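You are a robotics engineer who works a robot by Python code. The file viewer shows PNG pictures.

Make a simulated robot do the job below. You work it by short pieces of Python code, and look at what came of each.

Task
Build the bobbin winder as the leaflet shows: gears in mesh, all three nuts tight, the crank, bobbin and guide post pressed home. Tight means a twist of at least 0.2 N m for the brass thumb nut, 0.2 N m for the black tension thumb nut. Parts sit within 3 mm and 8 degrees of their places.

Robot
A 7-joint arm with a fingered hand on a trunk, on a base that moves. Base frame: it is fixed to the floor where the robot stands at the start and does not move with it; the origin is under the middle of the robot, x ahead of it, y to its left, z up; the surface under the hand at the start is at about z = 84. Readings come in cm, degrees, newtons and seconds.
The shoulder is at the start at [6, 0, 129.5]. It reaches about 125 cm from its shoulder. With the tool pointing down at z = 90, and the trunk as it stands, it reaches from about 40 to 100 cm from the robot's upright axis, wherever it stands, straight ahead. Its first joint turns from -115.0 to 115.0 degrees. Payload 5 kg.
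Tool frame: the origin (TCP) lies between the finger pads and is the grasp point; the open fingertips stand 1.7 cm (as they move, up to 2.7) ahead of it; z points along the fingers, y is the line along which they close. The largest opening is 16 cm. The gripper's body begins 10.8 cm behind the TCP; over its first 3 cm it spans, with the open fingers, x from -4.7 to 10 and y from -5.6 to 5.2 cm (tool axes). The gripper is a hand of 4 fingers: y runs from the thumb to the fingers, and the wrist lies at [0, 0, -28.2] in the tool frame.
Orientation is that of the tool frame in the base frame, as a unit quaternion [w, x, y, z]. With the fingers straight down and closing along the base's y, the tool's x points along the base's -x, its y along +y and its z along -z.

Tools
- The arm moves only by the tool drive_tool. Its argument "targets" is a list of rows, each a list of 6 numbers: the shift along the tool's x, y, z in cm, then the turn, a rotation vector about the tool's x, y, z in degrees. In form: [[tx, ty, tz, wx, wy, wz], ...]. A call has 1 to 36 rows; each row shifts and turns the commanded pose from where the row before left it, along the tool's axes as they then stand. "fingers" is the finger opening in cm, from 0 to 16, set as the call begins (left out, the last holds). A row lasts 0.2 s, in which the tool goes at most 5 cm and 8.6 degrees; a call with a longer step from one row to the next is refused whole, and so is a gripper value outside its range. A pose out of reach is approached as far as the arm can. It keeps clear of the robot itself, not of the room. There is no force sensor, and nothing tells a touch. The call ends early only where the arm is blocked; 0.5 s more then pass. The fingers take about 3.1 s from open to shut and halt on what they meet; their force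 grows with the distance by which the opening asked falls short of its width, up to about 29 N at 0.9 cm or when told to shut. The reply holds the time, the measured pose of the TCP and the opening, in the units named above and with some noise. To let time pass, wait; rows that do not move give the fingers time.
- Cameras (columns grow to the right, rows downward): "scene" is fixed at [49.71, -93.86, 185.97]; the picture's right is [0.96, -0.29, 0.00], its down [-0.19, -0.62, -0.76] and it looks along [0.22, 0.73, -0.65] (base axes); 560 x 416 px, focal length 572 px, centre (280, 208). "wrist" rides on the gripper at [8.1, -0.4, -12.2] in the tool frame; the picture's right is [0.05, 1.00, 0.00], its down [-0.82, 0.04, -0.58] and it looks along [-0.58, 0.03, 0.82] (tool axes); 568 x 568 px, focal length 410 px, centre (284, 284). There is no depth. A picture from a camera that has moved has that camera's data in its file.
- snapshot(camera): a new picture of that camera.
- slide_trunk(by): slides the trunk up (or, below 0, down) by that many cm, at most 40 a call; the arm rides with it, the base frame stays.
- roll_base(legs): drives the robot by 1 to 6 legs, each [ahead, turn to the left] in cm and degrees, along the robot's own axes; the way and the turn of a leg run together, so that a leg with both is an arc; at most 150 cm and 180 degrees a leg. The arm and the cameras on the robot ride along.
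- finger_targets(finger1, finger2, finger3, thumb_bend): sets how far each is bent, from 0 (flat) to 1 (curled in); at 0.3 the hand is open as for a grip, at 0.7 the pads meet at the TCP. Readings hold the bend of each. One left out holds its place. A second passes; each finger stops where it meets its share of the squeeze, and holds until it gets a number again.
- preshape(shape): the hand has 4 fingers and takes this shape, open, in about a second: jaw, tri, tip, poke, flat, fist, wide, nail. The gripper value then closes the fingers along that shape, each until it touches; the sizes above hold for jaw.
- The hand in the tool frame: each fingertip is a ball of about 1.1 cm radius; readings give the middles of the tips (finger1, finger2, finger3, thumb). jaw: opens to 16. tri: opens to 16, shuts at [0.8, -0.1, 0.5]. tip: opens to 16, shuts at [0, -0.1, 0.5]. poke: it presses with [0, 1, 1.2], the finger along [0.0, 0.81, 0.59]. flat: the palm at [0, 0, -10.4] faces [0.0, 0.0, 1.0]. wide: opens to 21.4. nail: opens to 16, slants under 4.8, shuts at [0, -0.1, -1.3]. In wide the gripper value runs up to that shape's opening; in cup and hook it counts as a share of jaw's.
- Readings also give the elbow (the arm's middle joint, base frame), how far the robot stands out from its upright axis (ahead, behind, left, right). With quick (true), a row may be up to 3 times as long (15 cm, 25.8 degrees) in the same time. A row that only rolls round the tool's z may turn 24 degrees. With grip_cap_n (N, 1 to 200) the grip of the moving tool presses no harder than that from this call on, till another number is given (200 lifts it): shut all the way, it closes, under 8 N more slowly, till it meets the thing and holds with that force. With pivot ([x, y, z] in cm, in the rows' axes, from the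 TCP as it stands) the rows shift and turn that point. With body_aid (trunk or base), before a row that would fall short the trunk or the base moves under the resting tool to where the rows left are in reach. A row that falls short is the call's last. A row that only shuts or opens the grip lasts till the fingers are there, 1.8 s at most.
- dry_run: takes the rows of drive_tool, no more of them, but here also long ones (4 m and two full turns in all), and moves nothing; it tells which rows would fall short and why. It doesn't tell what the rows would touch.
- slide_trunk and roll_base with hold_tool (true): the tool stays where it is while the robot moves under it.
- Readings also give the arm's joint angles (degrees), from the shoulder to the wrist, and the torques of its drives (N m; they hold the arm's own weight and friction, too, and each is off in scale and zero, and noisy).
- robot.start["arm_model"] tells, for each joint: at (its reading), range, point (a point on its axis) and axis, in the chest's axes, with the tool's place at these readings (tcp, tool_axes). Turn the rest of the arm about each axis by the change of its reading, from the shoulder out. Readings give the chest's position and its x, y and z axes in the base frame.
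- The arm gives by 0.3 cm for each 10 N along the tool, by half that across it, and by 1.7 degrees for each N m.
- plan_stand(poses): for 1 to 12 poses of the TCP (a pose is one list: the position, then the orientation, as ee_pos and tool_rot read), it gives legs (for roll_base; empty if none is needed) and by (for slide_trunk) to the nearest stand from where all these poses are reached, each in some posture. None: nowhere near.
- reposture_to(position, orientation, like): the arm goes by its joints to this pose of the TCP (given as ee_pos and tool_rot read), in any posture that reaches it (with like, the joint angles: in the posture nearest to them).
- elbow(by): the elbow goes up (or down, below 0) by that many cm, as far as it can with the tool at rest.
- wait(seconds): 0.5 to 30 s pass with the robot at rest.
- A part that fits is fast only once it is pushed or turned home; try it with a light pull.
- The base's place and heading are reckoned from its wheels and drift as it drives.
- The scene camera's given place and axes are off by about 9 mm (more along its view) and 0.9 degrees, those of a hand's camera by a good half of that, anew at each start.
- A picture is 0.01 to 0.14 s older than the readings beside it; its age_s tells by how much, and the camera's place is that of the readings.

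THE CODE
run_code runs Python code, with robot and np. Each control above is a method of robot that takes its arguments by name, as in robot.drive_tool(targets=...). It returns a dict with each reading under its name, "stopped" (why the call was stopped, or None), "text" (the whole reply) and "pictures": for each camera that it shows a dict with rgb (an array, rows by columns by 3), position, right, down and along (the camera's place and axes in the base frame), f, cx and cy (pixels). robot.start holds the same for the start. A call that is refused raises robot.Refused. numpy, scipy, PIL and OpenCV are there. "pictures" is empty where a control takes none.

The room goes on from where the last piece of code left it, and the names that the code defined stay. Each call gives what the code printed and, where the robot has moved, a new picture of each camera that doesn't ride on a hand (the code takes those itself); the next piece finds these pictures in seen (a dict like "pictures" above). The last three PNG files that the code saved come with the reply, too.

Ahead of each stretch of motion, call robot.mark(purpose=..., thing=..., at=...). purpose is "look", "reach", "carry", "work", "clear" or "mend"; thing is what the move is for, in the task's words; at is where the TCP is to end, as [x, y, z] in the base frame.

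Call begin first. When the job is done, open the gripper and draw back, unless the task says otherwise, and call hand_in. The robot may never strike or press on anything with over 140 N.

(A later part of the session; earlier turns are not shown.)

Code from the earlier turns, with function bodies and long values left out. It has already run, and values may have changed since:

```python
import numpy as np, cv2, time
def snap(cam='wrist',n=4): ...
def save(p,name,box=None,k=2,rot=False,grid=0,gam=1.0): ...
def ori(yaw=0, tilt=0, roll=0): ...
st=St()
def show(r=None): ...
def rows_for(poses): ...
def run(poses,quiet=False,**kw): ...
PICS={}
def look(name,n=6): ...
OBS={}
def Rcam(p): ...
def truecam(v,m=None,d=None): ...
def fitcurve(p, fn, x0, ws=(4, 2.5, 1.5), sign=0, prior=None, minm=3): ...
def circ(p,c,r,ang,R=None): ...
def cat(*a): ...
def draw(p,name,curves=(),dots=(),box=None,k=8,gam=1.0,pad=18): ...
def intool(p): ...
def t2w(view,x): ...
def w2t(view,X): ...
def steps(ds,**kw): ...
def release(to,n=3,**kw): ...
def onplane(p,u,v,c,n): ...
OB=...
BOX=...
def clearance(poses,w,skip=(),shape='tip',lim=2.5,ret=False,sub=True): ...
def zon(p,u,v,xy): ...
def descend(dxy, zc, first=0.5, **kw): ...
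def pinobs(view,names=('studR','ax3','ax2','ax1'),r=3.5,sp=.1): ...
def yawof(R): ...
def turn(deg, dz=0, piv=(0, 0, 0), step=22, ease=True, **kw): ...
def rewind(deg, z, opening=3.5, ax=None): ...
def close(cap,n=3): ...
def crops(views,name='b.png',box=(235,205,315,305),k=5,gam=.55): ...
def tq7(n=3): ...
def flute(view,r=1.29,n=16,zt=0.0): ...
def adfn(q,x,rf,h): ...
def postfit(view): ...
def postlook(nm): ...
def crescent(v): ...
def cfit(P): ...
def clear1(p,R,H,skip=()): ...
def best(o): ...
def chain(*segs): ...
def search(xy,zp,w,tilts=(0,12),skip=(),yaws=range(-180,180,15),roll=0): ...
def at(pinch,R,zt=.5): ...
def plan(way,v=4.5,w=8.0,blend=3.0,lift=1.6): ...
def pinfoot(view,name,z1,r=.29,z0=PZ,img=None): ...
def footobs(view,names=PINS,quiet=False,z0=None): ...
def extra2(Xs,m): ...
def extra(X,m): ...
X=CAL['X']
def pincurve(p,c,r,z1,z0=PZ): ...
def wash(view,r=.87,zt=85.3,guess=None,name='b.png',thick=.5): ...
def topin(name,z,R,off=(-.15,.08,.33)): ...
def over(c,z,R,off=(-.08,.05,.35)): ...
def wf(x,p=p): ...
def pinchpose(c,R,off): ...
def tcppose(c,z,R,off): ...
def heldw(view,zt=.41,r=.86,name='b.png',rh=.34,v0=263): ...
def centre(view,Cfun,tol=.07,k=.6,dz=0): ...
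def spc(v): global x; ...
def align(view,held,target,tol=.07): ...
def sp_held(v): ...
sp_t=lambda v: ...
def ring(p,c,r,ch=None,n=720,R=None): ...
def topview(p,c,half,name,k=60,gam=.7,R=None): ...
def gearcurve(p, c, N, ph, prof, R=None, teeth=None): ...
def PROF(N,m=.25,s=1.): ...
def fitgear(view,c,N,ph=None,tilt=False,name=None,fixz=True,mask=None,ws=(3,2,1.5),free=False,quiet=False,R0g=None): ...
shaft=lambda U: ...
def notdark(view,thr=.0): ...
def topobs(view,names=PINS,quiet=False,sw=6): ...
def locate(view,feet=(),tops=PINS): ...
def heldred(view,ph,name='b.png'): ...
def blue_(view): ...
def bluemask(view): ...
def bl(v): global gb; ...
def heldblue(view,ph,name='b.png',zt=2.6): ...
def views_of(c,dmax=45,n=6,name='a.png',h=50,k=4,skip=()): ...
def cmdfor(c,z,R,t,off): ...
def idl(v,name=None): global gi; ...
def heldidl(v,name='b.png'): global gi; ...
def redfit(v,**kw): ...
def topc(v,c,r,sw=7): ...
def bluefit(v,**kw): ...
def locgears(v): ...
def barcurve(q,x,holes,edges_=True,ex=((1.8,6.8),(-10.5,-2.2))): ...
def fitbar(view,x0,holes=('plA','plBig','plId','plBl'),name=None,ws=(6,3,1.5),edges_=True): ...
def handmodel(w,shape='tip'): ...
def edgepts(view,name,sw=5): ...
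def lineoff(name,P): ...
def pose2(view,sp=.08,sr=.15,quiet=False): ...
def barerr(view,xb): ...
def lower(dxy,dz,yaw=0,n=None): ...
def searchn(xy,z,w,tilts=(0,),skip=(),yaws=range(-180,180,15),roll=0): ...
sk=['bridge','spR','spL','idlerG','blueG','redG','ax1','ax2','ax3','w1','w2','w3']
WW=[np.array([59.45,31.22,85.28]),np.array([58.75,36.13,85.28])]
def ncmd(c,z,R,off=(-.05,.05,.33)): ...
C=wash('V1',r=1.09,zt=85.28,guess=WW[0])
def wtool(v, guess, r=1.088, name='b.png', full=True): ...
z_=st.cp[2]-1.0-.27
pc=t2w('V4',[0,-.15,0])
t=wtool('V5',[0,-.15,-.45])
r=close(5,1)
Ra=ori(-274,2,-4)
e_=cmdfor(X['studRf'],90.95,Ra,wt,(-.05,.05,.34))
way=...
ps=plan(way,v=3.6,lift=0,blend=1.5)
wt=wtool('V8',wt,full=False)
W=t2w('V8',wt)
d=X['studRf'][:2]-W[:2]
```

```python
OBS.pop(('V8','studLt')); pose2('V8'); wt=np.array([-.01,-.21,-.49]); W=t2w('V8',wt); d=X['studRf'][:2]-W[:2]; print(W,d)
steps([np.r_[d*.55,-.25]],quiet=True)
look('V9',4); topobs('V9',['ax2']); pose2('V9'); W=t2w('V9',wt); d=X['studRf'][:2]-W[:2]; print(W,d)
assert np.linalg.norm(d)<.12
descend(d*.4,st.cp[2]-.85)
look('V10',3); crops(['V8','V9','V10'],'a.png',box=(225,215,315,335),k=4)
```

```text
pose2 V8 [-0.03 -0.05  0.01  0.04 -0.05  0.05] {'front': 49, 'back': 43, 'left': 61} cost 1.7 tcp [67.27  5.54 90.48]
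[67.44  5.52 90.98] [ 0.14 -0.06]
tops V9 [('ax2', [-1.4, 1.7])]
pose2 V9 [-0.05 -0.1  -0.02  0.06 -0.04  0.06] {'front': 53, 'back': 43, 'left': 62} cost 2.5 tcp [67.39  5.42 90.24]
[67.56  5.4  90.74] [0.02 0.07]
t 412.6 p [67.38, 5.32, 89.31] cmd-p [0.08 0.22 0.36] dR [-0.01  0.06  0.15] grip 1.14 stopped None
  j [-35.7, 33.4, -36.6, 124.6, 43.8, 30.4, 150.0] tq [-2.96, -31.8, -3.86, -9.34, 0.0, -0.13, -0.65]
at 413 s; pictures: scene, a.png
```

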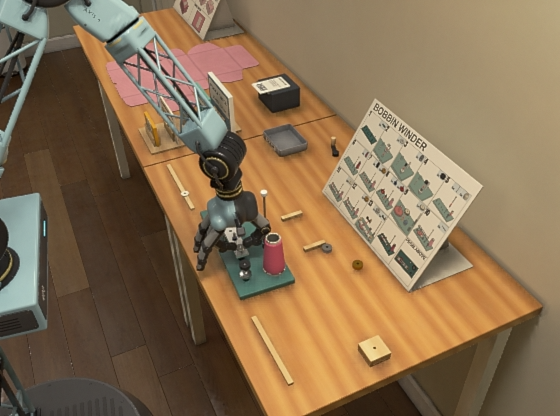

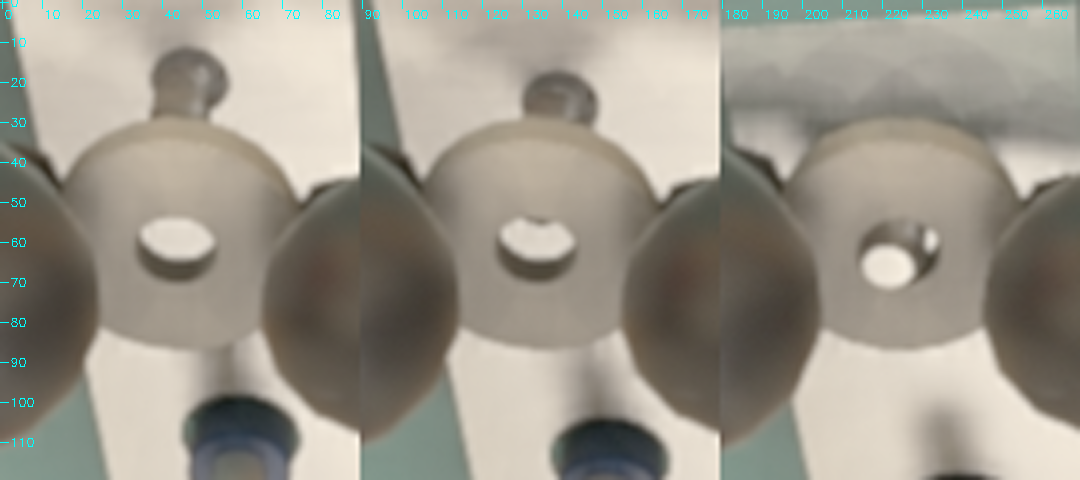

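```python
show()
p=look('Z0')
save(p,'a.png',k=2,gam=.7)
save(p,'b.png',box=(215,180,335,320),k=7,gam=.7,grid=10)
s=snap('scene',4); save(s,'c.png',k=2)
print(OB); print(BOX); print(sk); print(list(PICS.keys()))
print({k:np.round(v,2) for k,v in X.items()})
```

```text
t 412.6 p [67.38, 5.32, 89.31] cmd-p [0.08 0.22 0.36] dR [-0.01  0.06  0.15] grip 1.14 stopped None
  j [-35.7, 33.4, -36.6, 124.6, 43.8, 30.4, 150.0] tq [-2.96, -31.8, -3.86, -9.34, 0.0, -0.13, -0.65]
{'ax1': (np.float64(66.3269925126222), np.float64(18.947248855482673), 0.3, np.float64(88.52979210650369)), 'ax2': (np.float64(66.84150327466728), np.float64(13.39202030062951), 0.3, np.float64(88.26154418047052)), 'ax3': (np.float64(67.14763344542376), np.float64(10.101543244495769), 0.3, np.float64(87.91827112607939)), 'studL': (np.float64(65.84), np.float64(24.26), 0.3, 89.95), 'studR': (np.float64(67.5851567831548), np.float64(5.464999469605695), 0.3, np.float64(89.98575464489114)), 'tstud': (66.9, -1.43, 0.3, 90.8), 'socket': (np.float64(74.51981971685171), np.float64(7.635061481965622), 1.3, np.float64(87.41854708651744)), 'handle': (np.float64(107.38459995221814), np.float64(46.21108841899577), 0.65, np.float64(87.63257786085785)), 'brassL': (np.float64(72.7835746978123), np.float64(50.93969913983094), 1.3, np.float64(85.39107694508823)), 'hub': (106.1, 41.7, 1, 85.7), 'bobbin': (89.1, 3.2, 1.3, 85.4), 'brassR': (94.3, -4.5, 1.3, 85.4), 'discs': (66.9, -1.43, 1.4, 88.0), 'tnut': (np.float64(66.8977402116266), np.float64(-1.4365461032208535), 1.32, 90.9), 'post': (np.float64(74.50430130207496), np.float64(7.630866142012774), 0.32, 103), 'sleeve': (np.float64(74.50430130207496), np.float64(7.630866142012774), 0.68, 90.4), 'cone0': (np.float64(74.19955325013638), np.float64(-0.14626705479473556), 2.7, 88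), 'cone1': (np.float64(74.19955325013638), np.float64(-0.14626705479473556), 2.5, 91), 'cone2': (np.float64(74.19955325013638), np.float64(-0.14626705479473556), 2.3, 94.9), 'cone3': (np.float64(74.19955325013638), np.float64(-0.14626705479473556), 1.8, 95.75), 'spR': (np.float64(67.5851567831548), np.float64(5.464999469605695), 0.8, 87.85), 'ww2': (np.float64(58.666285947019496), np.float64(36.14063034924312), 1.2, 85.25), 'w3': (np.float64(67.14763344542376), np.float64(10.101543244495769), 0.9, 86.35), 'w2': (np.float64(66.84150327466728), np.float64(13.39202030062951), 0.9, 86.42), 'w1': (np.float64(66.3269925126222), np.float64(18.947248855482673), 0.9, 86.42), 'spL': (np.float64(65.84), np.float64(24.26), 0.8, 87.85), 'red': (np.float64(66.3269925126222), np.float64(18.947248855482673), 0.73, 91.8), 'redG': (np.float64(66.3269925126222), np.float64(18.947248855482673), 3.77, 87.63), 'blue': (np.float64(67.14763344542376), np.float64(10.101543244495769), 0.32, 90.45), 'blueH': (np.float64(67.14763344542376), np.float64(10.101543244495769), 0.6, 88.75), 'blueG': (np.float64(67.14763344542376), np.float64(10.101543244495769), 1.52, 87.63), 'idlerG': (np.float64(66.84150327466728), np.float64(13.39202030062951), 2.27, 87.63)}
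{'tray': ([93.6, 52.65], [5.0, 6.5], 8, 86.7), 'rack': ([67, 70], [16, 7.5], 8, 105), 'printer': ([100, 79], [6.5, 6.5], 8, 94), 'plate': ([69.6, 10.6], [6.9, 16.4], 5.5, 85.65), 'postblock': ([87.6, -29.05], [2.55, 2.55], 8, 86.25), 'strip': ([57.9, 41.0], [0.55, 11.6], 8.8, 84.83), 'batten1': ([84, 19], [3, 1], 8, 85.3), 'batten2': ([86.5, 5], [3, 1], 8, 85.3), 'bridge': ([66.71257839157741, 14.86249973480285], [1.6, 10.8], 5.3, 88.42)}
['bridge', 'spR', 'spL', 'idlerG', 'blueG', 'redG', 'ax1', 'ax2', 'ax3', 'w1', 'w2', 'w3']
['A0', 'L1', 'L2', 'F0', 'W0', 'S', 'D1', 'D2', 'D3', 'D4', 'D5', 'D6', 'D7', 'E1', 'E2', 'E3', 'E4', 'E5', 'E6', 'G1', 'G2', 'G3', 'G4', 'G5', 'G6', 'G7', 'G8', 'H1', 'H2', 'H3', 'H4', 'H5', 'H6', 'H7', 'H8', 'H9', 'H10', 'H11', 'N1', 'N2', 'N3', 'N4', 'N5', 'N6', 'N7', 'N8', 'N9', 'N10', 'N11', 'N12', 'N13', 'N13b', 'N14', 'N15', 'N16_0', 'N16_1', 'N16_2', 'N17', 'W1', 'W2', 'W3', 'W4', 'W5', 'W6', 'P1', 'P2', 'P3', 'P4', 'P5', 'P6', 'P7', 'P8', 'P9', 'P10', 'P11', 'P12', 'P13', 'P14', 'C1', 'C2', 'C3', 'C4', 'C5', 'Q1', 'Q2', 'Q3', 'Q4', 'Q5', 'B1', 'B2', 'B3', 'B4', 'B5', 'B6', 'B7', 'B8', 'B9', 'B10', 'B11', 'B12', 'B13', 'B14', 'B15', 'B16', 'B17', 'B18', 'B19', 'B20', 'B21', 'B22', 'B23', 'B24', 'B25', 'B26', 'B27', 'B28', 'B29', 'B30', 'B31', 'B32', 'B33', 'B34', 'B35', 'Q6', 'Q7', 'Q8', 'Q9', 'Q10', 'Q11', 'Q12', 'R1', 'R2', 'R3', 'R4', 'R5', 'R6', 'U1', 'U2', 'U3', 'U4', 'U5', 'U6', 'I1', 'I2', 'I3', 'I4', 'I5', 'I6', 'I7', 'I8', 'I9', 'I10', 'I11', 'I12', 'I13', 'I14', 'I15', 'I16', 'I17', 'K1', 'K2', 'K3', 'K4', 'K5', 'K6', 'K7', 'K8', 'K9', 'V1', 'V2', 'V3', 'V4', 'V5', 'V6', 'V7', 'V8', 'V9', 'V10', 'Z0']
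{'ax1': array([66.31, 18.89, 88.53]), 'ax2': array([66.83, 13.37, 88.26]), 'ax3': array([67.14, 10.09, 87.92]), 'black': array([89.75, 35.58, 85.43]), 'blue': array([81.77, 11.78, 88.01]), 'brassL': array([72.73, 50.99, 85.32]), 'cBL': array([74.85, 27.59, 85.66]), 'cBR': array([78.  , -5.01, 85.66]), 'cFL': array([61.28, 26.3 , 85.66]), 'cFR': array([64.34, -6.29, 85.66]), 'conepin': array([74.24, -0.14, 90.7 ]), 'disc1': array([ 66.23, -14.51,  85.29]), 'disc2': array([ 67.13, -20.46,  85.25]), 'handle': array([107.41,  46.32,  87.48]), 'idler': array([98.83, 34.55, 85.19]), 'lf100_185': array([105.76,  18.76,  99.48]), 'lf108_319': array([101.54,  17.51,  91.87]), 'lf108_52': array([110.19,  18.98, 107.13]), 'lf172_110': array([108.92,  14.47, 103.78]), 'lf175_184': array([106.55,  13.88,  99.56]), 'lf207_255': array([104.58,  11.44,  95.53]), 'lf207_390': array([100.3 ,  10.75,  87.93]), 'lf228_319': array([102.75,   9.77,  91.95]), 'lf283_374': array([101.55,   5.98,  88.93]), 'lf298_320': array([103.42,   5.28,  91.95]), 'lf316_400': array([101.07,   3.76,  87.51]), 'lf331_255': array([105.82,   3.48,  95.6 ]), 'lf340_185': array([108.15,   3.24,  99.55]), 'lf340_322': array([103.77,   2.6 ,  91.86]), 'lf385_382': array([102.31,  -0.51,  88.57]), 'lf83_388': array([99.08, 18.75, 87.96]), 'lf85_240': array([103.84,  19.44,  96.33]), 'lf95_125': array([107.69,  19.44, 102.9 ]), 'plA': array([ 73.24, -17.68,  84.61]), 'plBig': array([ 77.73, -14.86,  84.61]), 'plId': array([ 82.45, -11.92,  84.61]), 'red': array([66.32, 41.17, 89.45]), 'socket': array([74.51,  7.64, 87.41]), 'spacerL': array([66.65, 53.27, 86.15]), 'spacerR': array([ 75.81, -25.13,  86.08]), 'studL': array([65.83, 24.15, 89.91]), 'studR': array([67.58,  5.47, 89.99]), 'tstud': array([66.91, -1.43, 90.78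]), 'white': array([79.65, 44.25, 87.  ]), 'ww1': array([59.42, 31.2 , 85.22]), 'ww2': array([58.67, 36.14, 85.22]), 'stripL': array([ 65.28, -12.15,  84.75]), 'stripR': array([ 66.41, -11.93,  84.82]), 'stripRb': array([ 66.4 , -11.89,  84.19]), 'boss': array([66.91, -1.43, 86.94]), 'plBl': array([ 85.25, -10.17,  84.61]), 'bobbin': array([89.35,  3.5 , 85.1 ]), 'brassR': array([94.24, -4.53, 85.47]), 'plB': array([89.18, -7.7 , 84.61]), 'bw1': array([57.88, 41.27, 85.42]), 'studRf': array([67.59,  5.46, 85.82]), 'ax3f': array([67.15, 10.1 , 85.82]), 'ax2f': array([66.84, 13.39, 85.82]), 'ax1f': array([66.33, 18.95, 85.82]), 'studLf': array([65.84, 24.26, 85.82]), 'studRt': array([67.59,  5.46, 90.02]), 'ax3t': array([67.15, 10.1 , 87.96]), 'ax2t': array([66.84, 13.39, 88.31]), 'ax1t': array([66.33, 18.95, 88.57]), 'studLt': array([65.84, 24.26, 90.  ]), 'bluec': array([67.13, 10.09, 87.62]), 'redc': array([66.31, 18.93, 87.62])}
at 413 s; pictures: a.png, b.png, c.png
```

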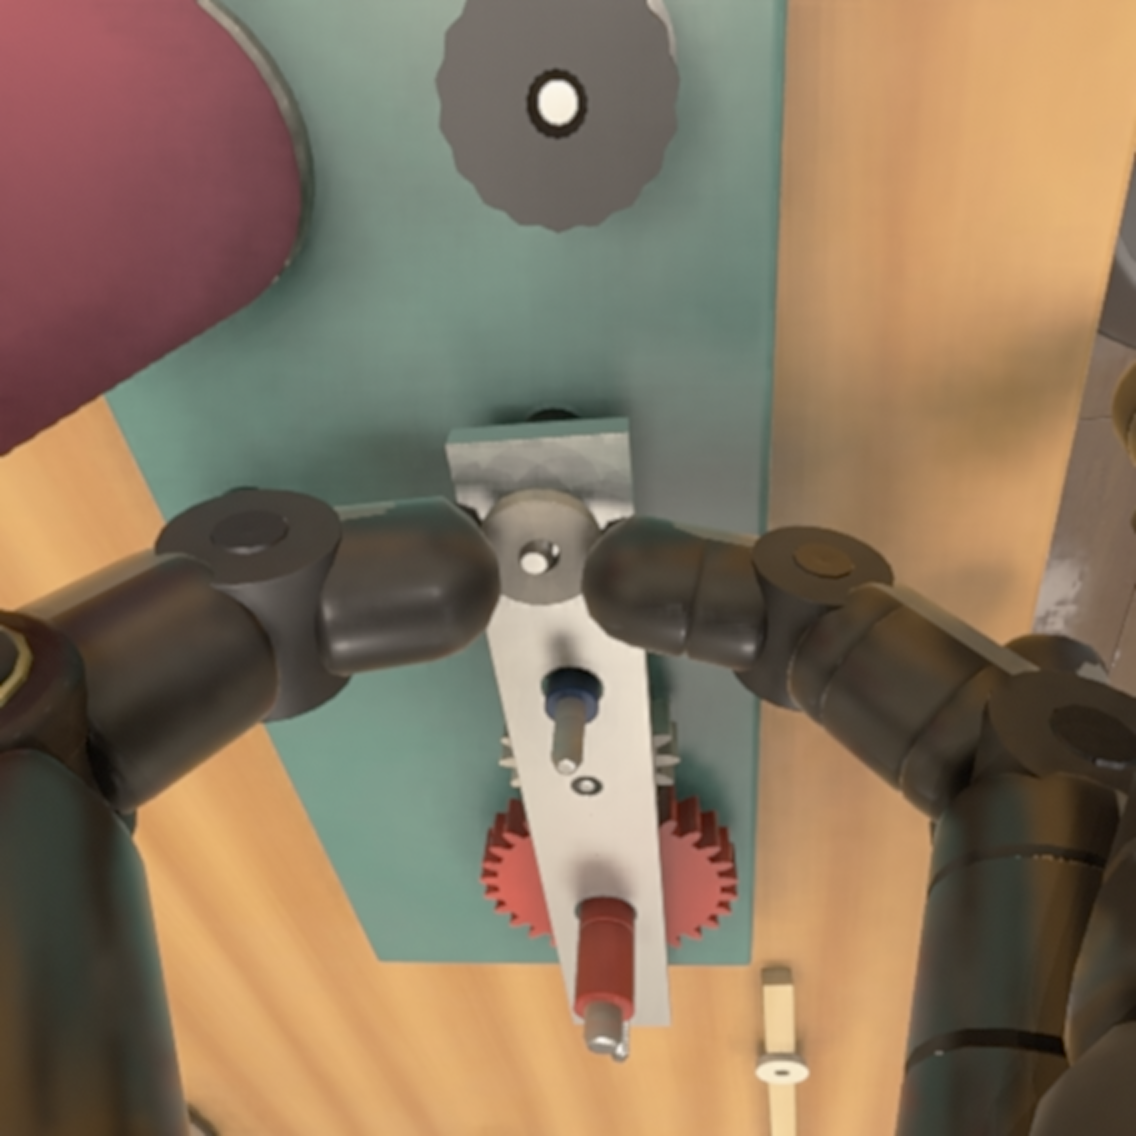

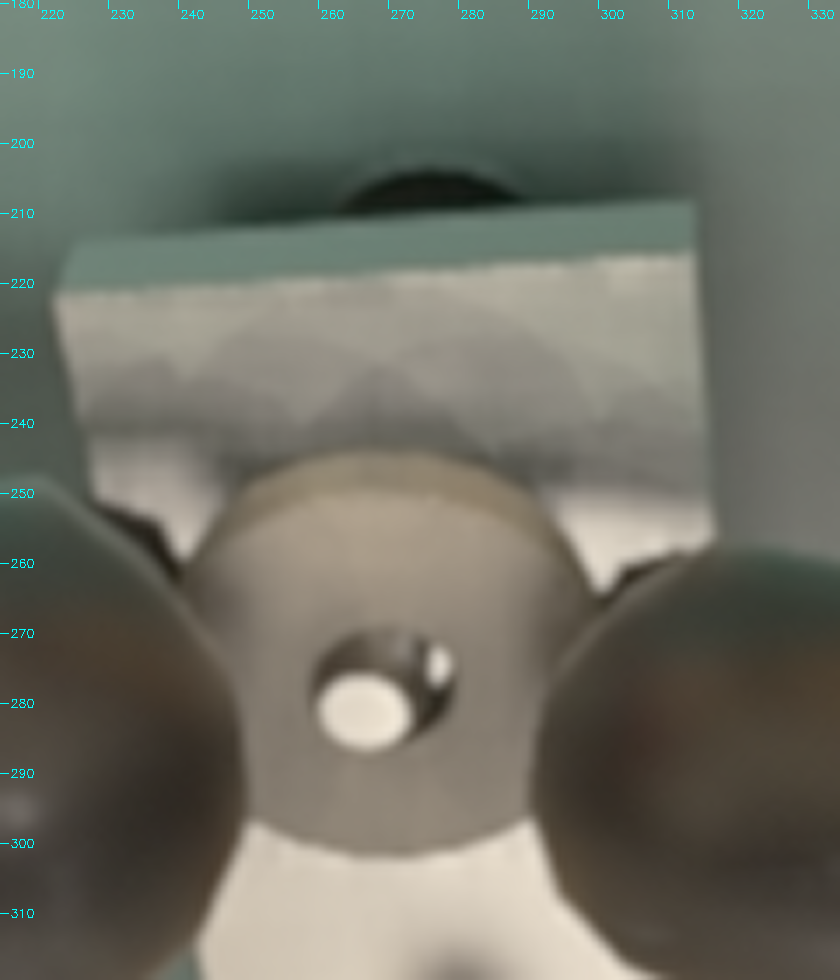

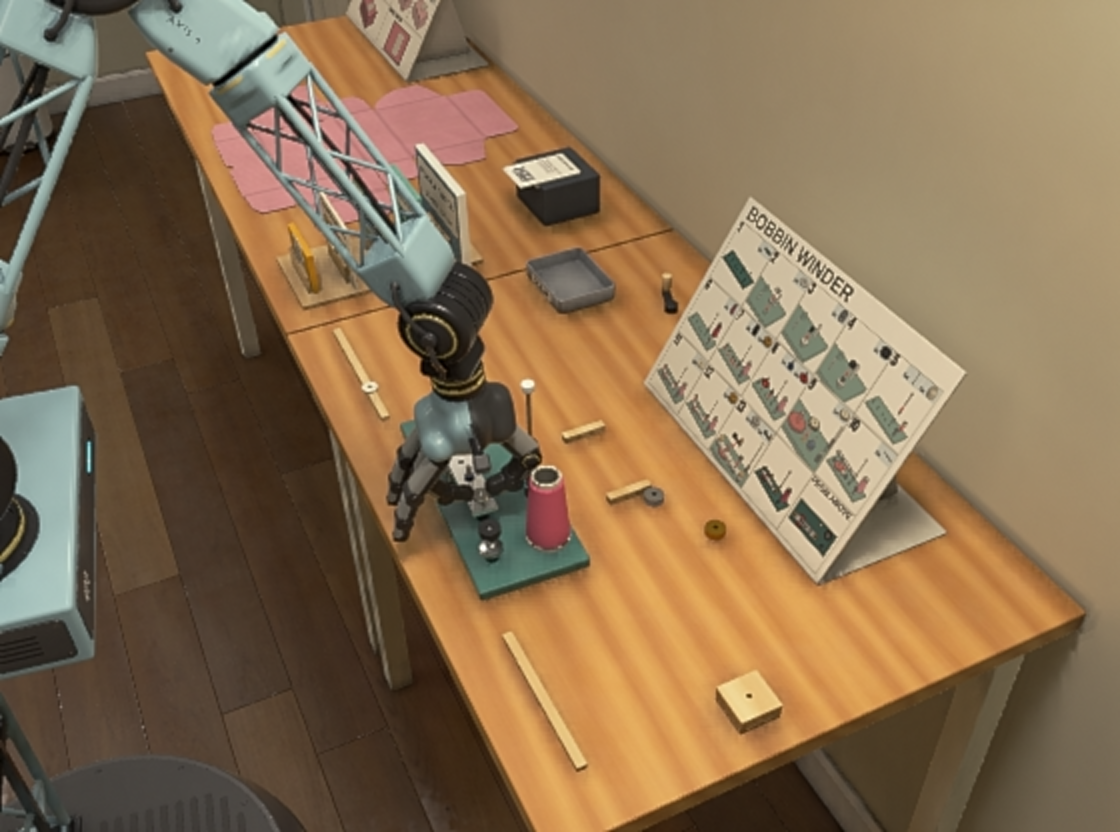

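```python
robot.mark(purpose='carry',thing='white washer',at=[67.42,5.36,88.57])
lower((.04,.04),-.74)
p=look('V11'); crops(['Z0','V11'],box=(225,205,315,315),k=6,gam=.7)
print(st.r['fingertips'])
```

```text
t 413.5 p [67.48, 5.48, 88.73] cmd-p [0.02 0.1  0.2 ] dR [0.07 0.14 0.15] grip 1.14 stopped None
  j [-35.1, 34.1, -35.8, 124.5, 44.6, 29.8, 149.3] tq [-3.37, -32.38, -3.98, -9.48, 0.18, -0.23, -0.68]
[[3.07, 9.99, 0.11], [0.02, 1.59, -1.11], [-2.98, 10.0, 0.21], [0.01, -2.0, -1.46]]
at 414 s; pictures: scene, b.png
```

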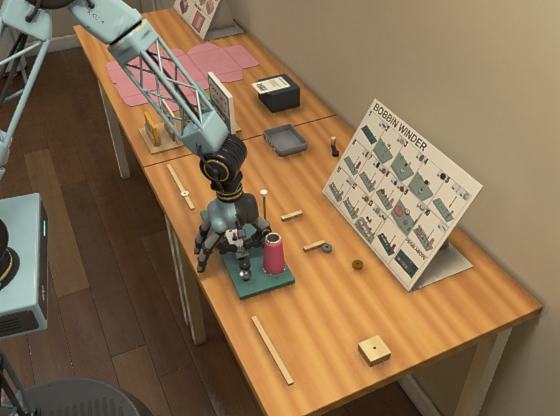

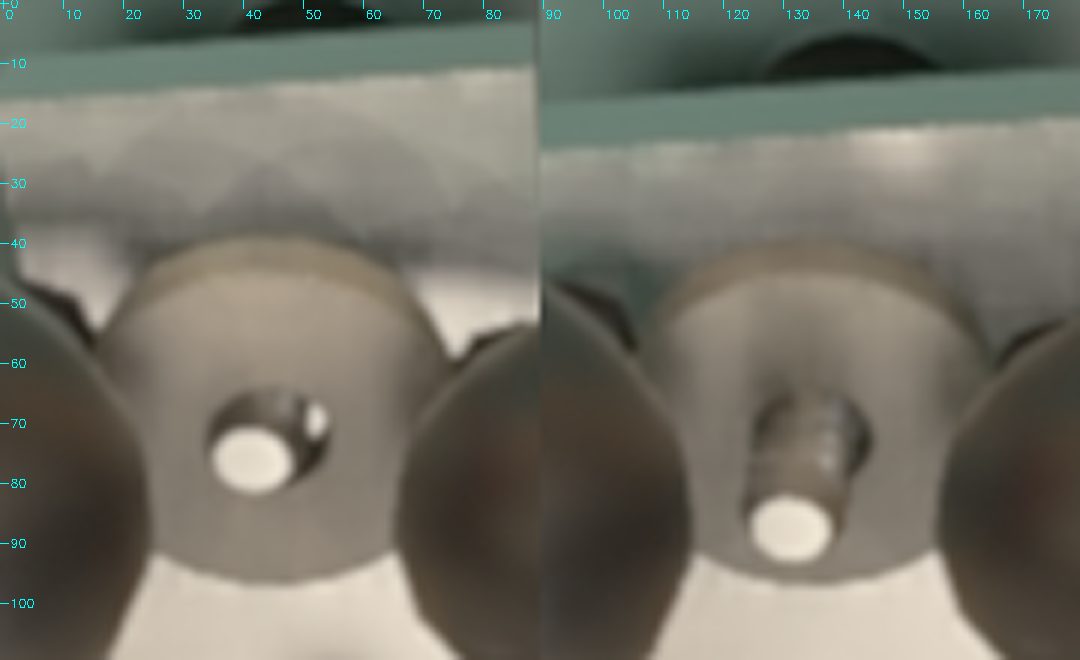

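```python
for v in ['V1','V2','V3','V4','V5','V6','V7','V8','V9','V10','V11']:
    q=PICS[v]; print(v,np.round(q['tp'],2),np.round(q['cp']-q['tp'],2),round(yawof(q['cR']),1),np.round(q['cR'].apply([0,0,1]),2),q['tips'][[1,3]].tolist())
print(WW)
searchn([58.75,36.13],84.8,2.9,tilts=(0,),skip=['ww2'],yaws=range(-285,-45,15))
searchn(X['studLf'],88.7,2.3,tilts=(0,),skip=sk+['studL'],yaws=range(-285,-45,15))
p=look('V11'); save(p,'a.png',box=(340,440,440,568),k=7)
```

```text
V1 [59.28 31.15 86.39] [-0.01  0.05  0.44] 120.0 [ 0.01  0.04 -1.  ] [[0.07, 2.47, -1.11], [-0.01, -2.7, -1.43]]
V2 [59.33 31.09 85.13] [ 0.06 -0.01  0.32] 120.0 [ 0.01  0.04 -1.  ] [[0.07, 2.47, -1.11], [-0.01, -2.7, -1.43]]
V3 [59.41 30.93 86.16] [-0.02  0.15  0.29] 120.0 [ 0.01  0.04 -1.  ] [[0.05, 0.69, -1.16], [-0.06, -1.16, -1.36]]
V4 [59.41 30.94 86.16] [-0.02  0.14  0.29] 120.0 [ 0.01  0.04 -1.  ] [[0.0, 2.43, -1.17], [0.09, -2.69, -1.42]]
V5 [59.47 31.05 84.79] [-0.09 -0.03  0.39] 120.0 [ 0.01  0.04 -1.  ] [[0.0, 2.43, -1.17], [0.09, -2.69, -1.42]]
V6 [59.49 31.07 84.8 ] [-0.11 -0.05  0.38] 120.0 [ 0.01  0.04 -1.  ] [[0.02, 1.47, -1.13], [0.03, -2.18, -1.36]]
V7 [59.4  31.04 85.73] [-0.02 -0.02  0.45] 120.0 [ 0.01  0.04 -1.  ] [[0.02, 1.47, -1.13], [0.03, -2.18, -1.36]]
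V8 [67.28  5.48 90.52] [0.09 0.06 0.25] 86.0 [ 0.07  0.03 -1.  ] [[0.02, 1.47, -1.13], [0.0, -2.08, -1.31]]
V9 [67.43  5.36 90.32] [0.02 0.15 0.2 ] 86.0 [ 0.07  0.03 -1.  ] [[0.02, 1.47, -1.13], [0.0, -2.08, -1.31]]
V10 [67.38  5.32 89.31] [0.08 0.22 0.36] 86.0 [ 0.07  0.03 -1.  ] [[0.02, 1.59, -1.11], [0.01, -2.0, -1.46]]
V11 [67.48  5.48 88.73] [0.02 0.1  0.2 ] 86.0 [ 0.07  0.03 -1.  ] [[0.02, 1.59, -1.11], [0.01, -2.0, -1.46]]
[array([59.45, 31.22, 85.28]), array([58.75, 36.13, 85.28])]
 tilt 0 -285:0.9(strip) -270:1.1(strip) -255:1.1(strip) -240:1.0(strip) -225:0.7(strip) -210:0.4(strip) -195:0.2(strip) -180:0.1(strip) -165:-1.7(bridg) -150:0.1(bridg) -135:-1.4(bridg) -120:0.6(bridg) -105:1.1(strip) -90:1.2(strip) -75:1.2(strip) -60:1.1(strip)
 tilt 0 -285:2.7 -270:3.7 -255:3.6 -240:3.0 -225:2.2 -210:1.1(red) -195:-0.2(red) -180:-1.6(red) -165:-1.2(red) -150:0.2(red) -135:1.4(red) -120:2.5 -105:3.2 -90:3.8 -75:3.5 -60:2.9
at 414 s; pictures: a.png
```

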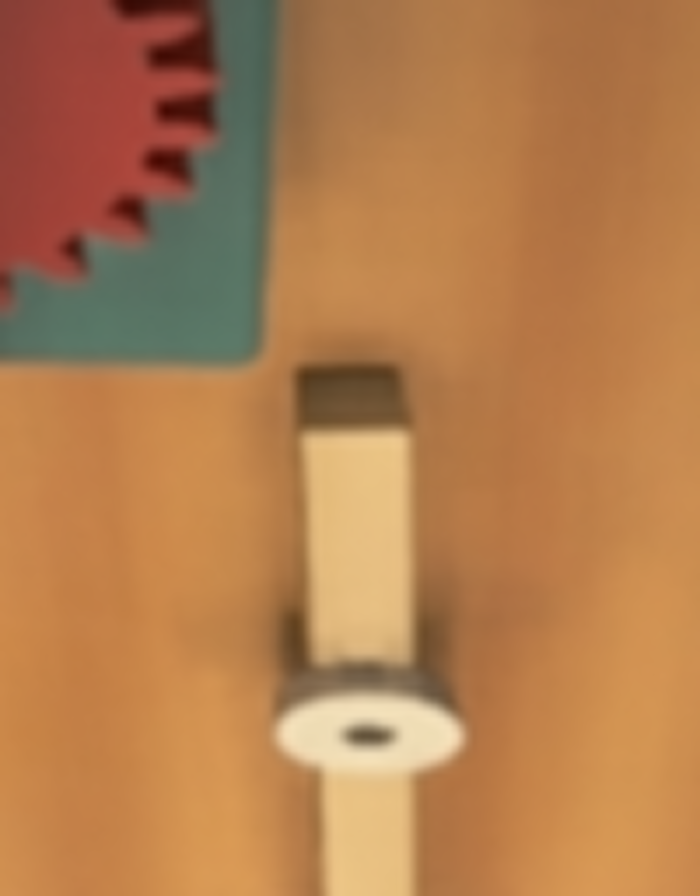

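```python
Rw=PICS['V5']['cR']
hov=np.array([58.75,36.13,0])-np.array([59.45,31.22,0])+np.array([59.36,31.05,86.5])
way=[(st.cp+[-.3,0,2.6],None),(st.cp+[-5,.3,4.5],None),(np.array([59.5,16,93.5]),ori(-262,2,-2)),(hov+[0,-3,4],Rw),(hov+[0,0,1.2],Rw),(hov,Rw)]
ps=plan(way,v=4.2,blend=2.5,lift=1.5)
for w in (2.2,2.9):
    clearance([(st.cp,st.cR)]+ps,w,skip=['plate','table','bridge','spR'],shape='nail')
print(len(ps)); print(robot.dry_run(targets=rows_for(ps))['text'][:600])
```

```text
clear 14 [('studR', 0.71, 'ttip', 0), ('post', 0.77, 'thumb', 2), ('cone2', 1.11, 'thumb', 1), ('knob', 1.17, 'body', 1), ('sleeve', 1.33, 'ttip', 0), ('ww2', 1.57, 'ftip', 13), ('cone3', 1.61, 'thumb', 2), ('cone1', 1.63, 'thumb', 0), ('strip', 2.12, 'ftip', 13), ('red', 2.17, 'ttip', 8)]
clear 14 [('post', 0.73, 'thumb', 2), ('studR', 1.06, 'ttip', 0), ('cone2', 1.08, 'thumb', 1), ('sleeve', 1.14, 'ttip', 0), ('knob', 1.17, 'body', 1), ('cone1', 1.52, 'thumb', 0), ('cone3', 1.58, 'thumb', 2), ('ww2', 1.72, 'ftip', 13), ('red', 2.05, 'ttip', 8), ('strip', 2.28, 'ftip', 13)]
13
every row is in reach
fingertips at the last pose, as now bent (base frame): [[51.5, 28.3, 85.7], [57.3, 35.0, 87.2], [48.5, 33.5, 85.8], [60.4, 36.8, 87.6]]
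at 414 s; pictures: scene
```

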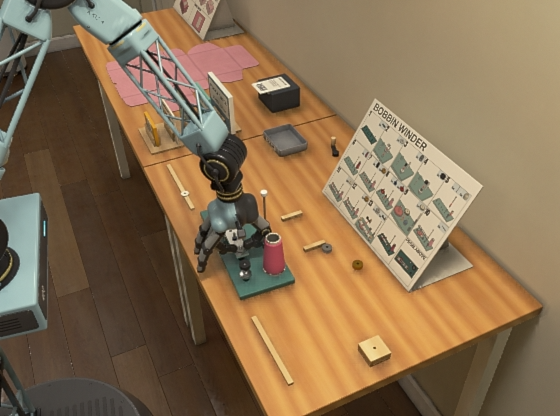

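```python
robot.mark(purpose='clear',thing='white washer',at=[62.4,5.8,93])
release(2.9,3)
look('V12',3)
robot.mark(purpose='reach',thing='white washer',at=[float(x) for x in hov-[0,0,.4]])
ps=plan(way,v=3.6,blend=2.5,lift=1.5)
run(ps)
p=look('V13'); crops(['V11','V12'],box=(215,205,325,315),k=5,gam=.7)
x=wtool('V13',w2t('V13',[58.75,36.13,85.28]),name='a.png')
s=snap('scene',4); save(s,'c.png',box=(200,200,320,310),k=8)
```

```text
t 418.8 p [58.7, 35.98, 86.08] cmd-p [-0.04 -0.02  0.42] dR [-0.16  0.16  0.39] grip 2.84 stopped None
  j [-59.8, 37.8, -27.3, 117.9, 37.2, 30.9, 155.5] tq [-4.33, -36.28, -3.92, -8.98, 0.13, -0.29, -0.6]
washer V13 tool [ 0.04 -0.08  0.77] res 0.09 world [58.92 36.06 85.32]
at 419 s; pictures: scene, b.png, a.png, c.png
```

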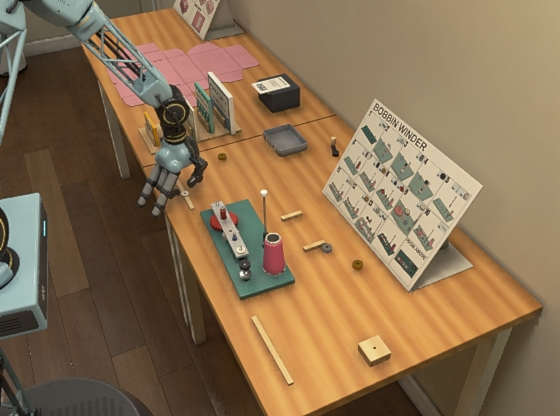

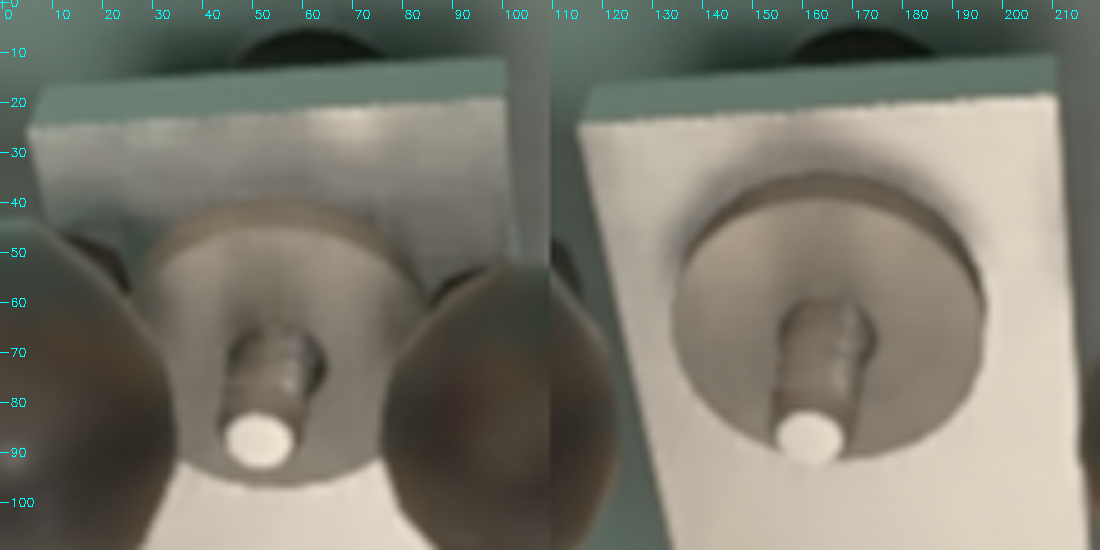

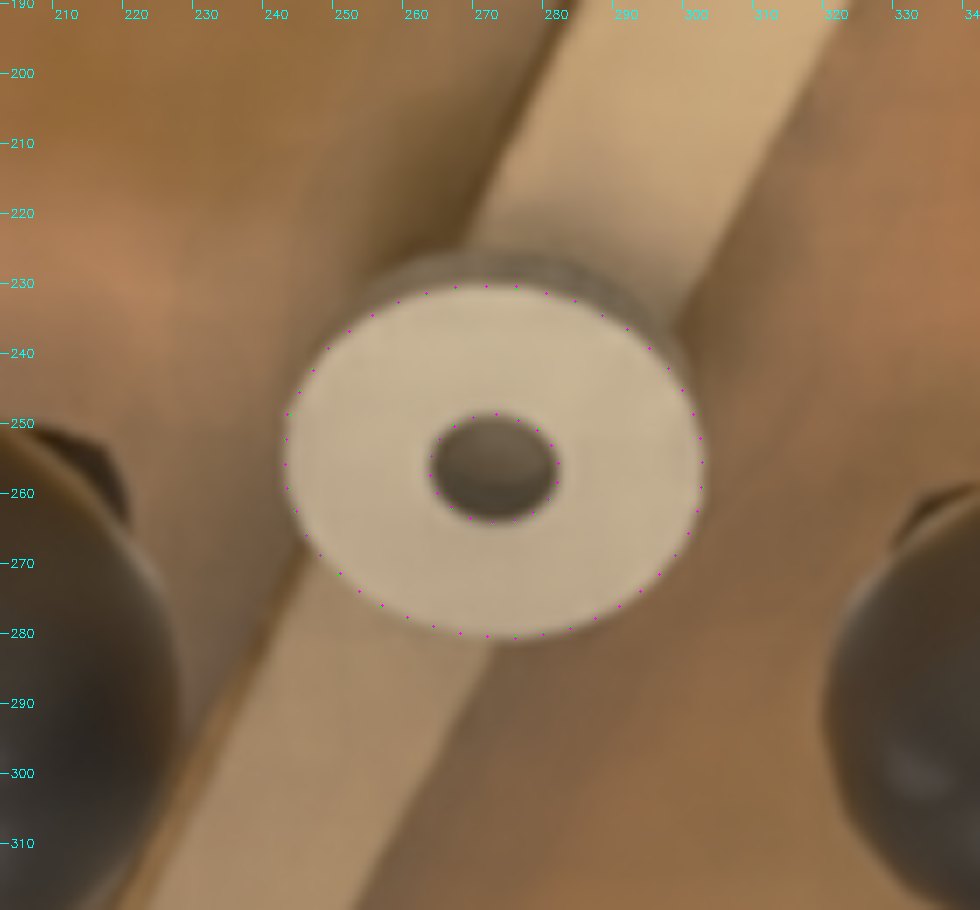

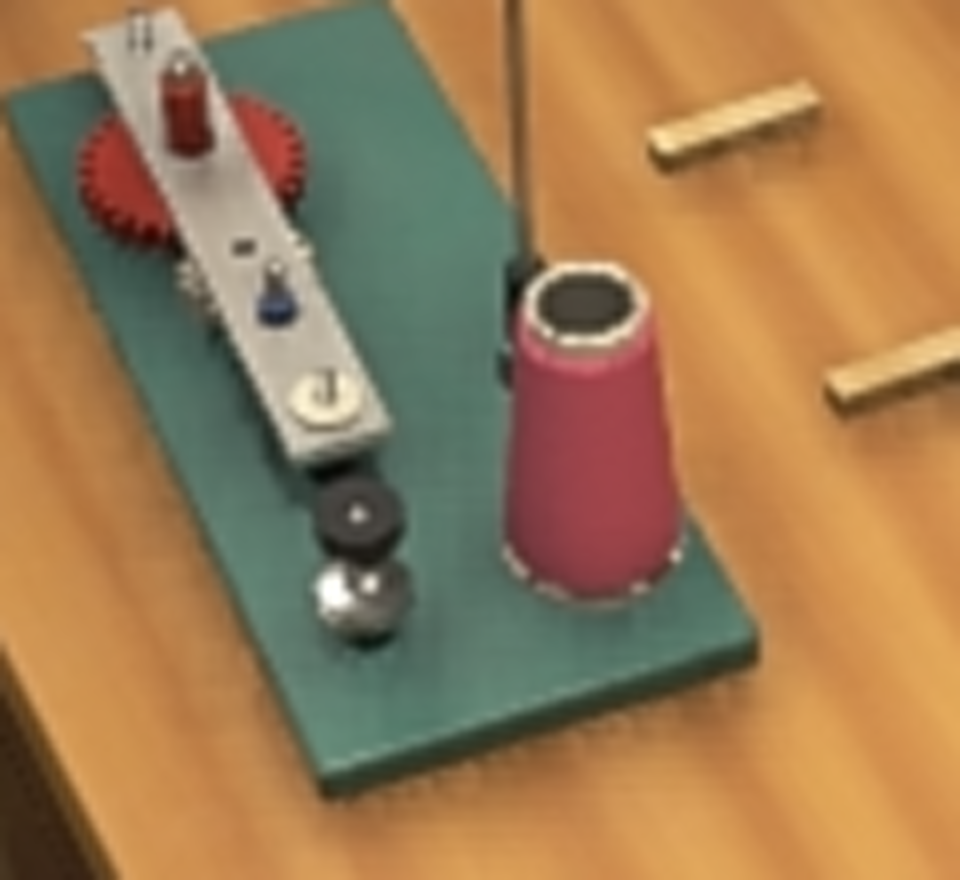

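```python
d=st.cR.apply([.04,.07,1.27]); print(d)
lower(d[:2]*.8,d[2])
p=look('V14'); x=wtool('V14',[0,-.15,-.5],name='a.png',full=False)
```

```text
[-0.03 -0.01 -1.27]
t 420.1 p [58.63, 35.93, 84.86] cmd-p [0.   0.02 0.37] dR [-0.16  0.16  0.39] grip 2.84 stopped None
  j [-58.9, 38.8, -26.2, 118.0, 38.3, 29.7, 154.4] tq [-3.75, -36.73, -4.07, -9.03, -0.14, -0.06, -0.57]
washer V14 tool [-0.04 -0.18 -0.48] res 0.1 world [58.79 36.2  85.38]
at 420 s; pictures: scene, a.png
```

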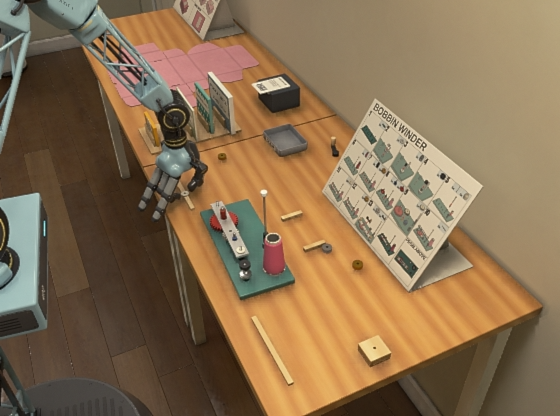

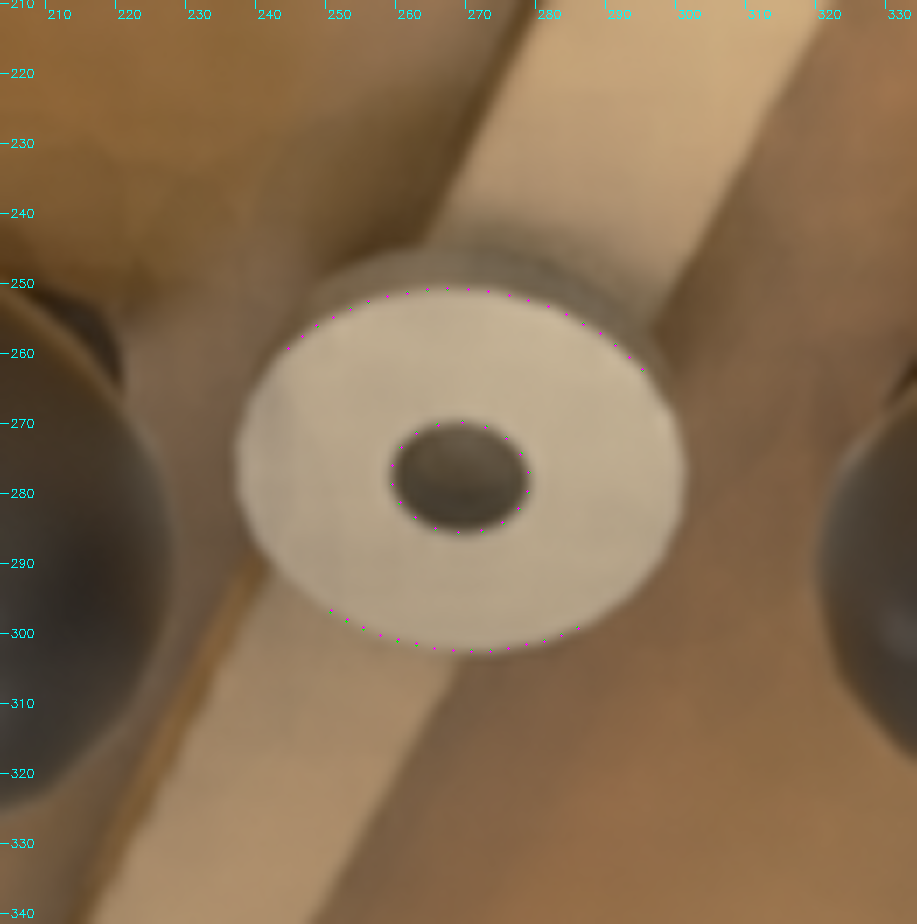

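```python
close(5,3); show()
p=look('V15'); x=wtool('V15',[0,-.15,-.5],name='a.png',full=False); print(st.r['fingertips'])
```

```text
t 422.0 p [58.64, 35.93, 84.87] cmd-p [-0.01  0.02  0.36] dR [-0.16  0.16  0.39] grip 1.04 stopped None
  j [-58.9, 38.8, -26.2, 118.1, 38.3, 29.6, 154.4] tq [-3.95, -37.03, -4.01, -9.69, -0.05, -0.16, -0.61]
washer V15 tool [-0.07 -0.28 -0.5 ] res 0.18 world [58.88 36.27 85.41]
[[3.0, 10.71, -0.21], [0.08, 1.52, -1.21], [-3.0, 10.87, -0.22], [0.02, -2.0, -1.25]]
at 422 s; pictures: scene, a.png
```

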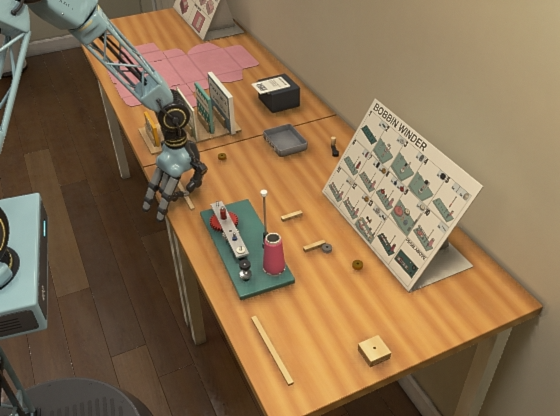

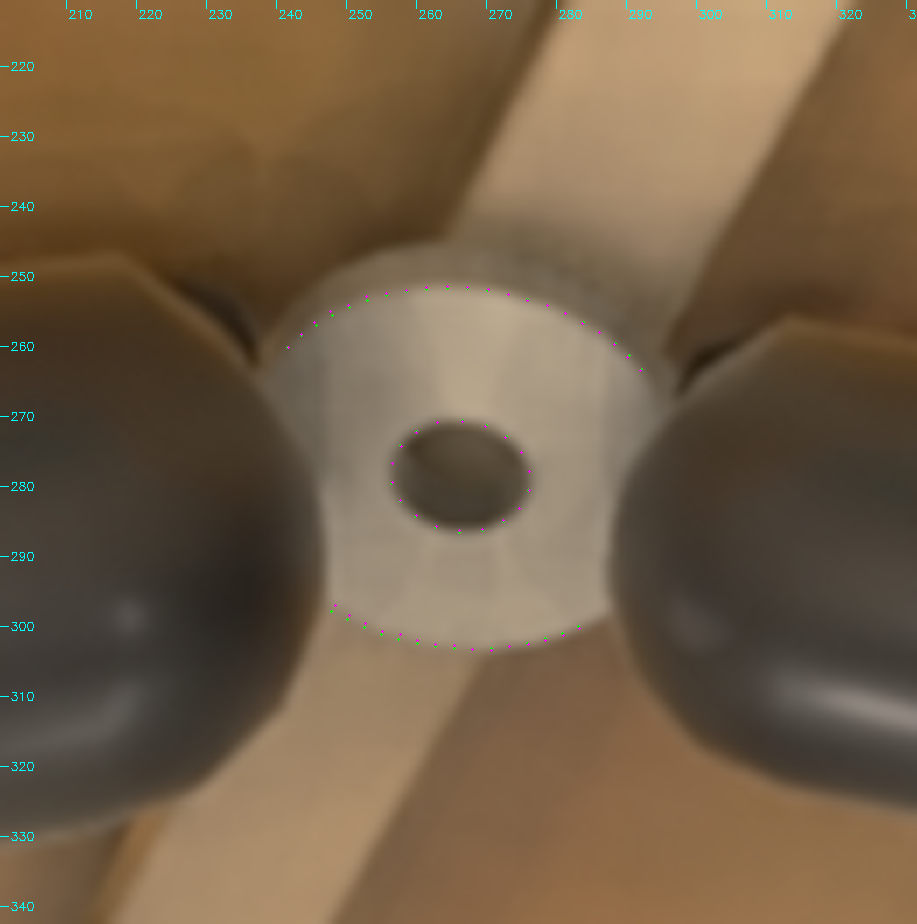

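```python
wt=np.array([-.07,-.27,-.5])
tg=cmdfor(X['studLt'],90.95,Rw,wt,(-.05,.05,.3)); print(tg)
robot.mark(purpose='carry',thing='white washer',at=[float(v) for v in tg-[0,0,2.1]])
ps=plan([(st.cp+[1.0,-1.5,5.0],None),(tg+[-1.5,2.5,1.8],None),(tg+[0,0,.9],None),(tg,None)],v=2.8,blend=2,lift=1.3)
clearance(ps,1.1,skip=['plate','table','ww2'],shape='nail')
run(ps)
p=look('V16'); x=wtool('V16',wt,name='a.png',full=False); save(p,'b.png',k=2,gam=.7)
```

```text
[65.59 24.14 90.74]
clear 10 [('strip', 1.23, 'ftip', 0), ('studL', 1.29, 'ttip', 9), ('bridge', 2.42, 'ftip', 9)]
t 424.4 p [65.65, 24.12, 90.3] cmd-p [-0.06  0.02  0.44] dR [ 0.14 -0.01  0.39] grip 1.04 stopped None
  j [-49.0, 34.2, -31.0, 117.6, 33.7, 35.8, 144.7] tq [-4.04, -34.5, -5.03, -10.68, -0.04, -0.25, -0.51]
washer V16 tool [-0.09 -0.28 -0.45] res 0.21 world [65.84 24.23 90.68]
at 424 s; pictures: scene, a.png, b.png
```

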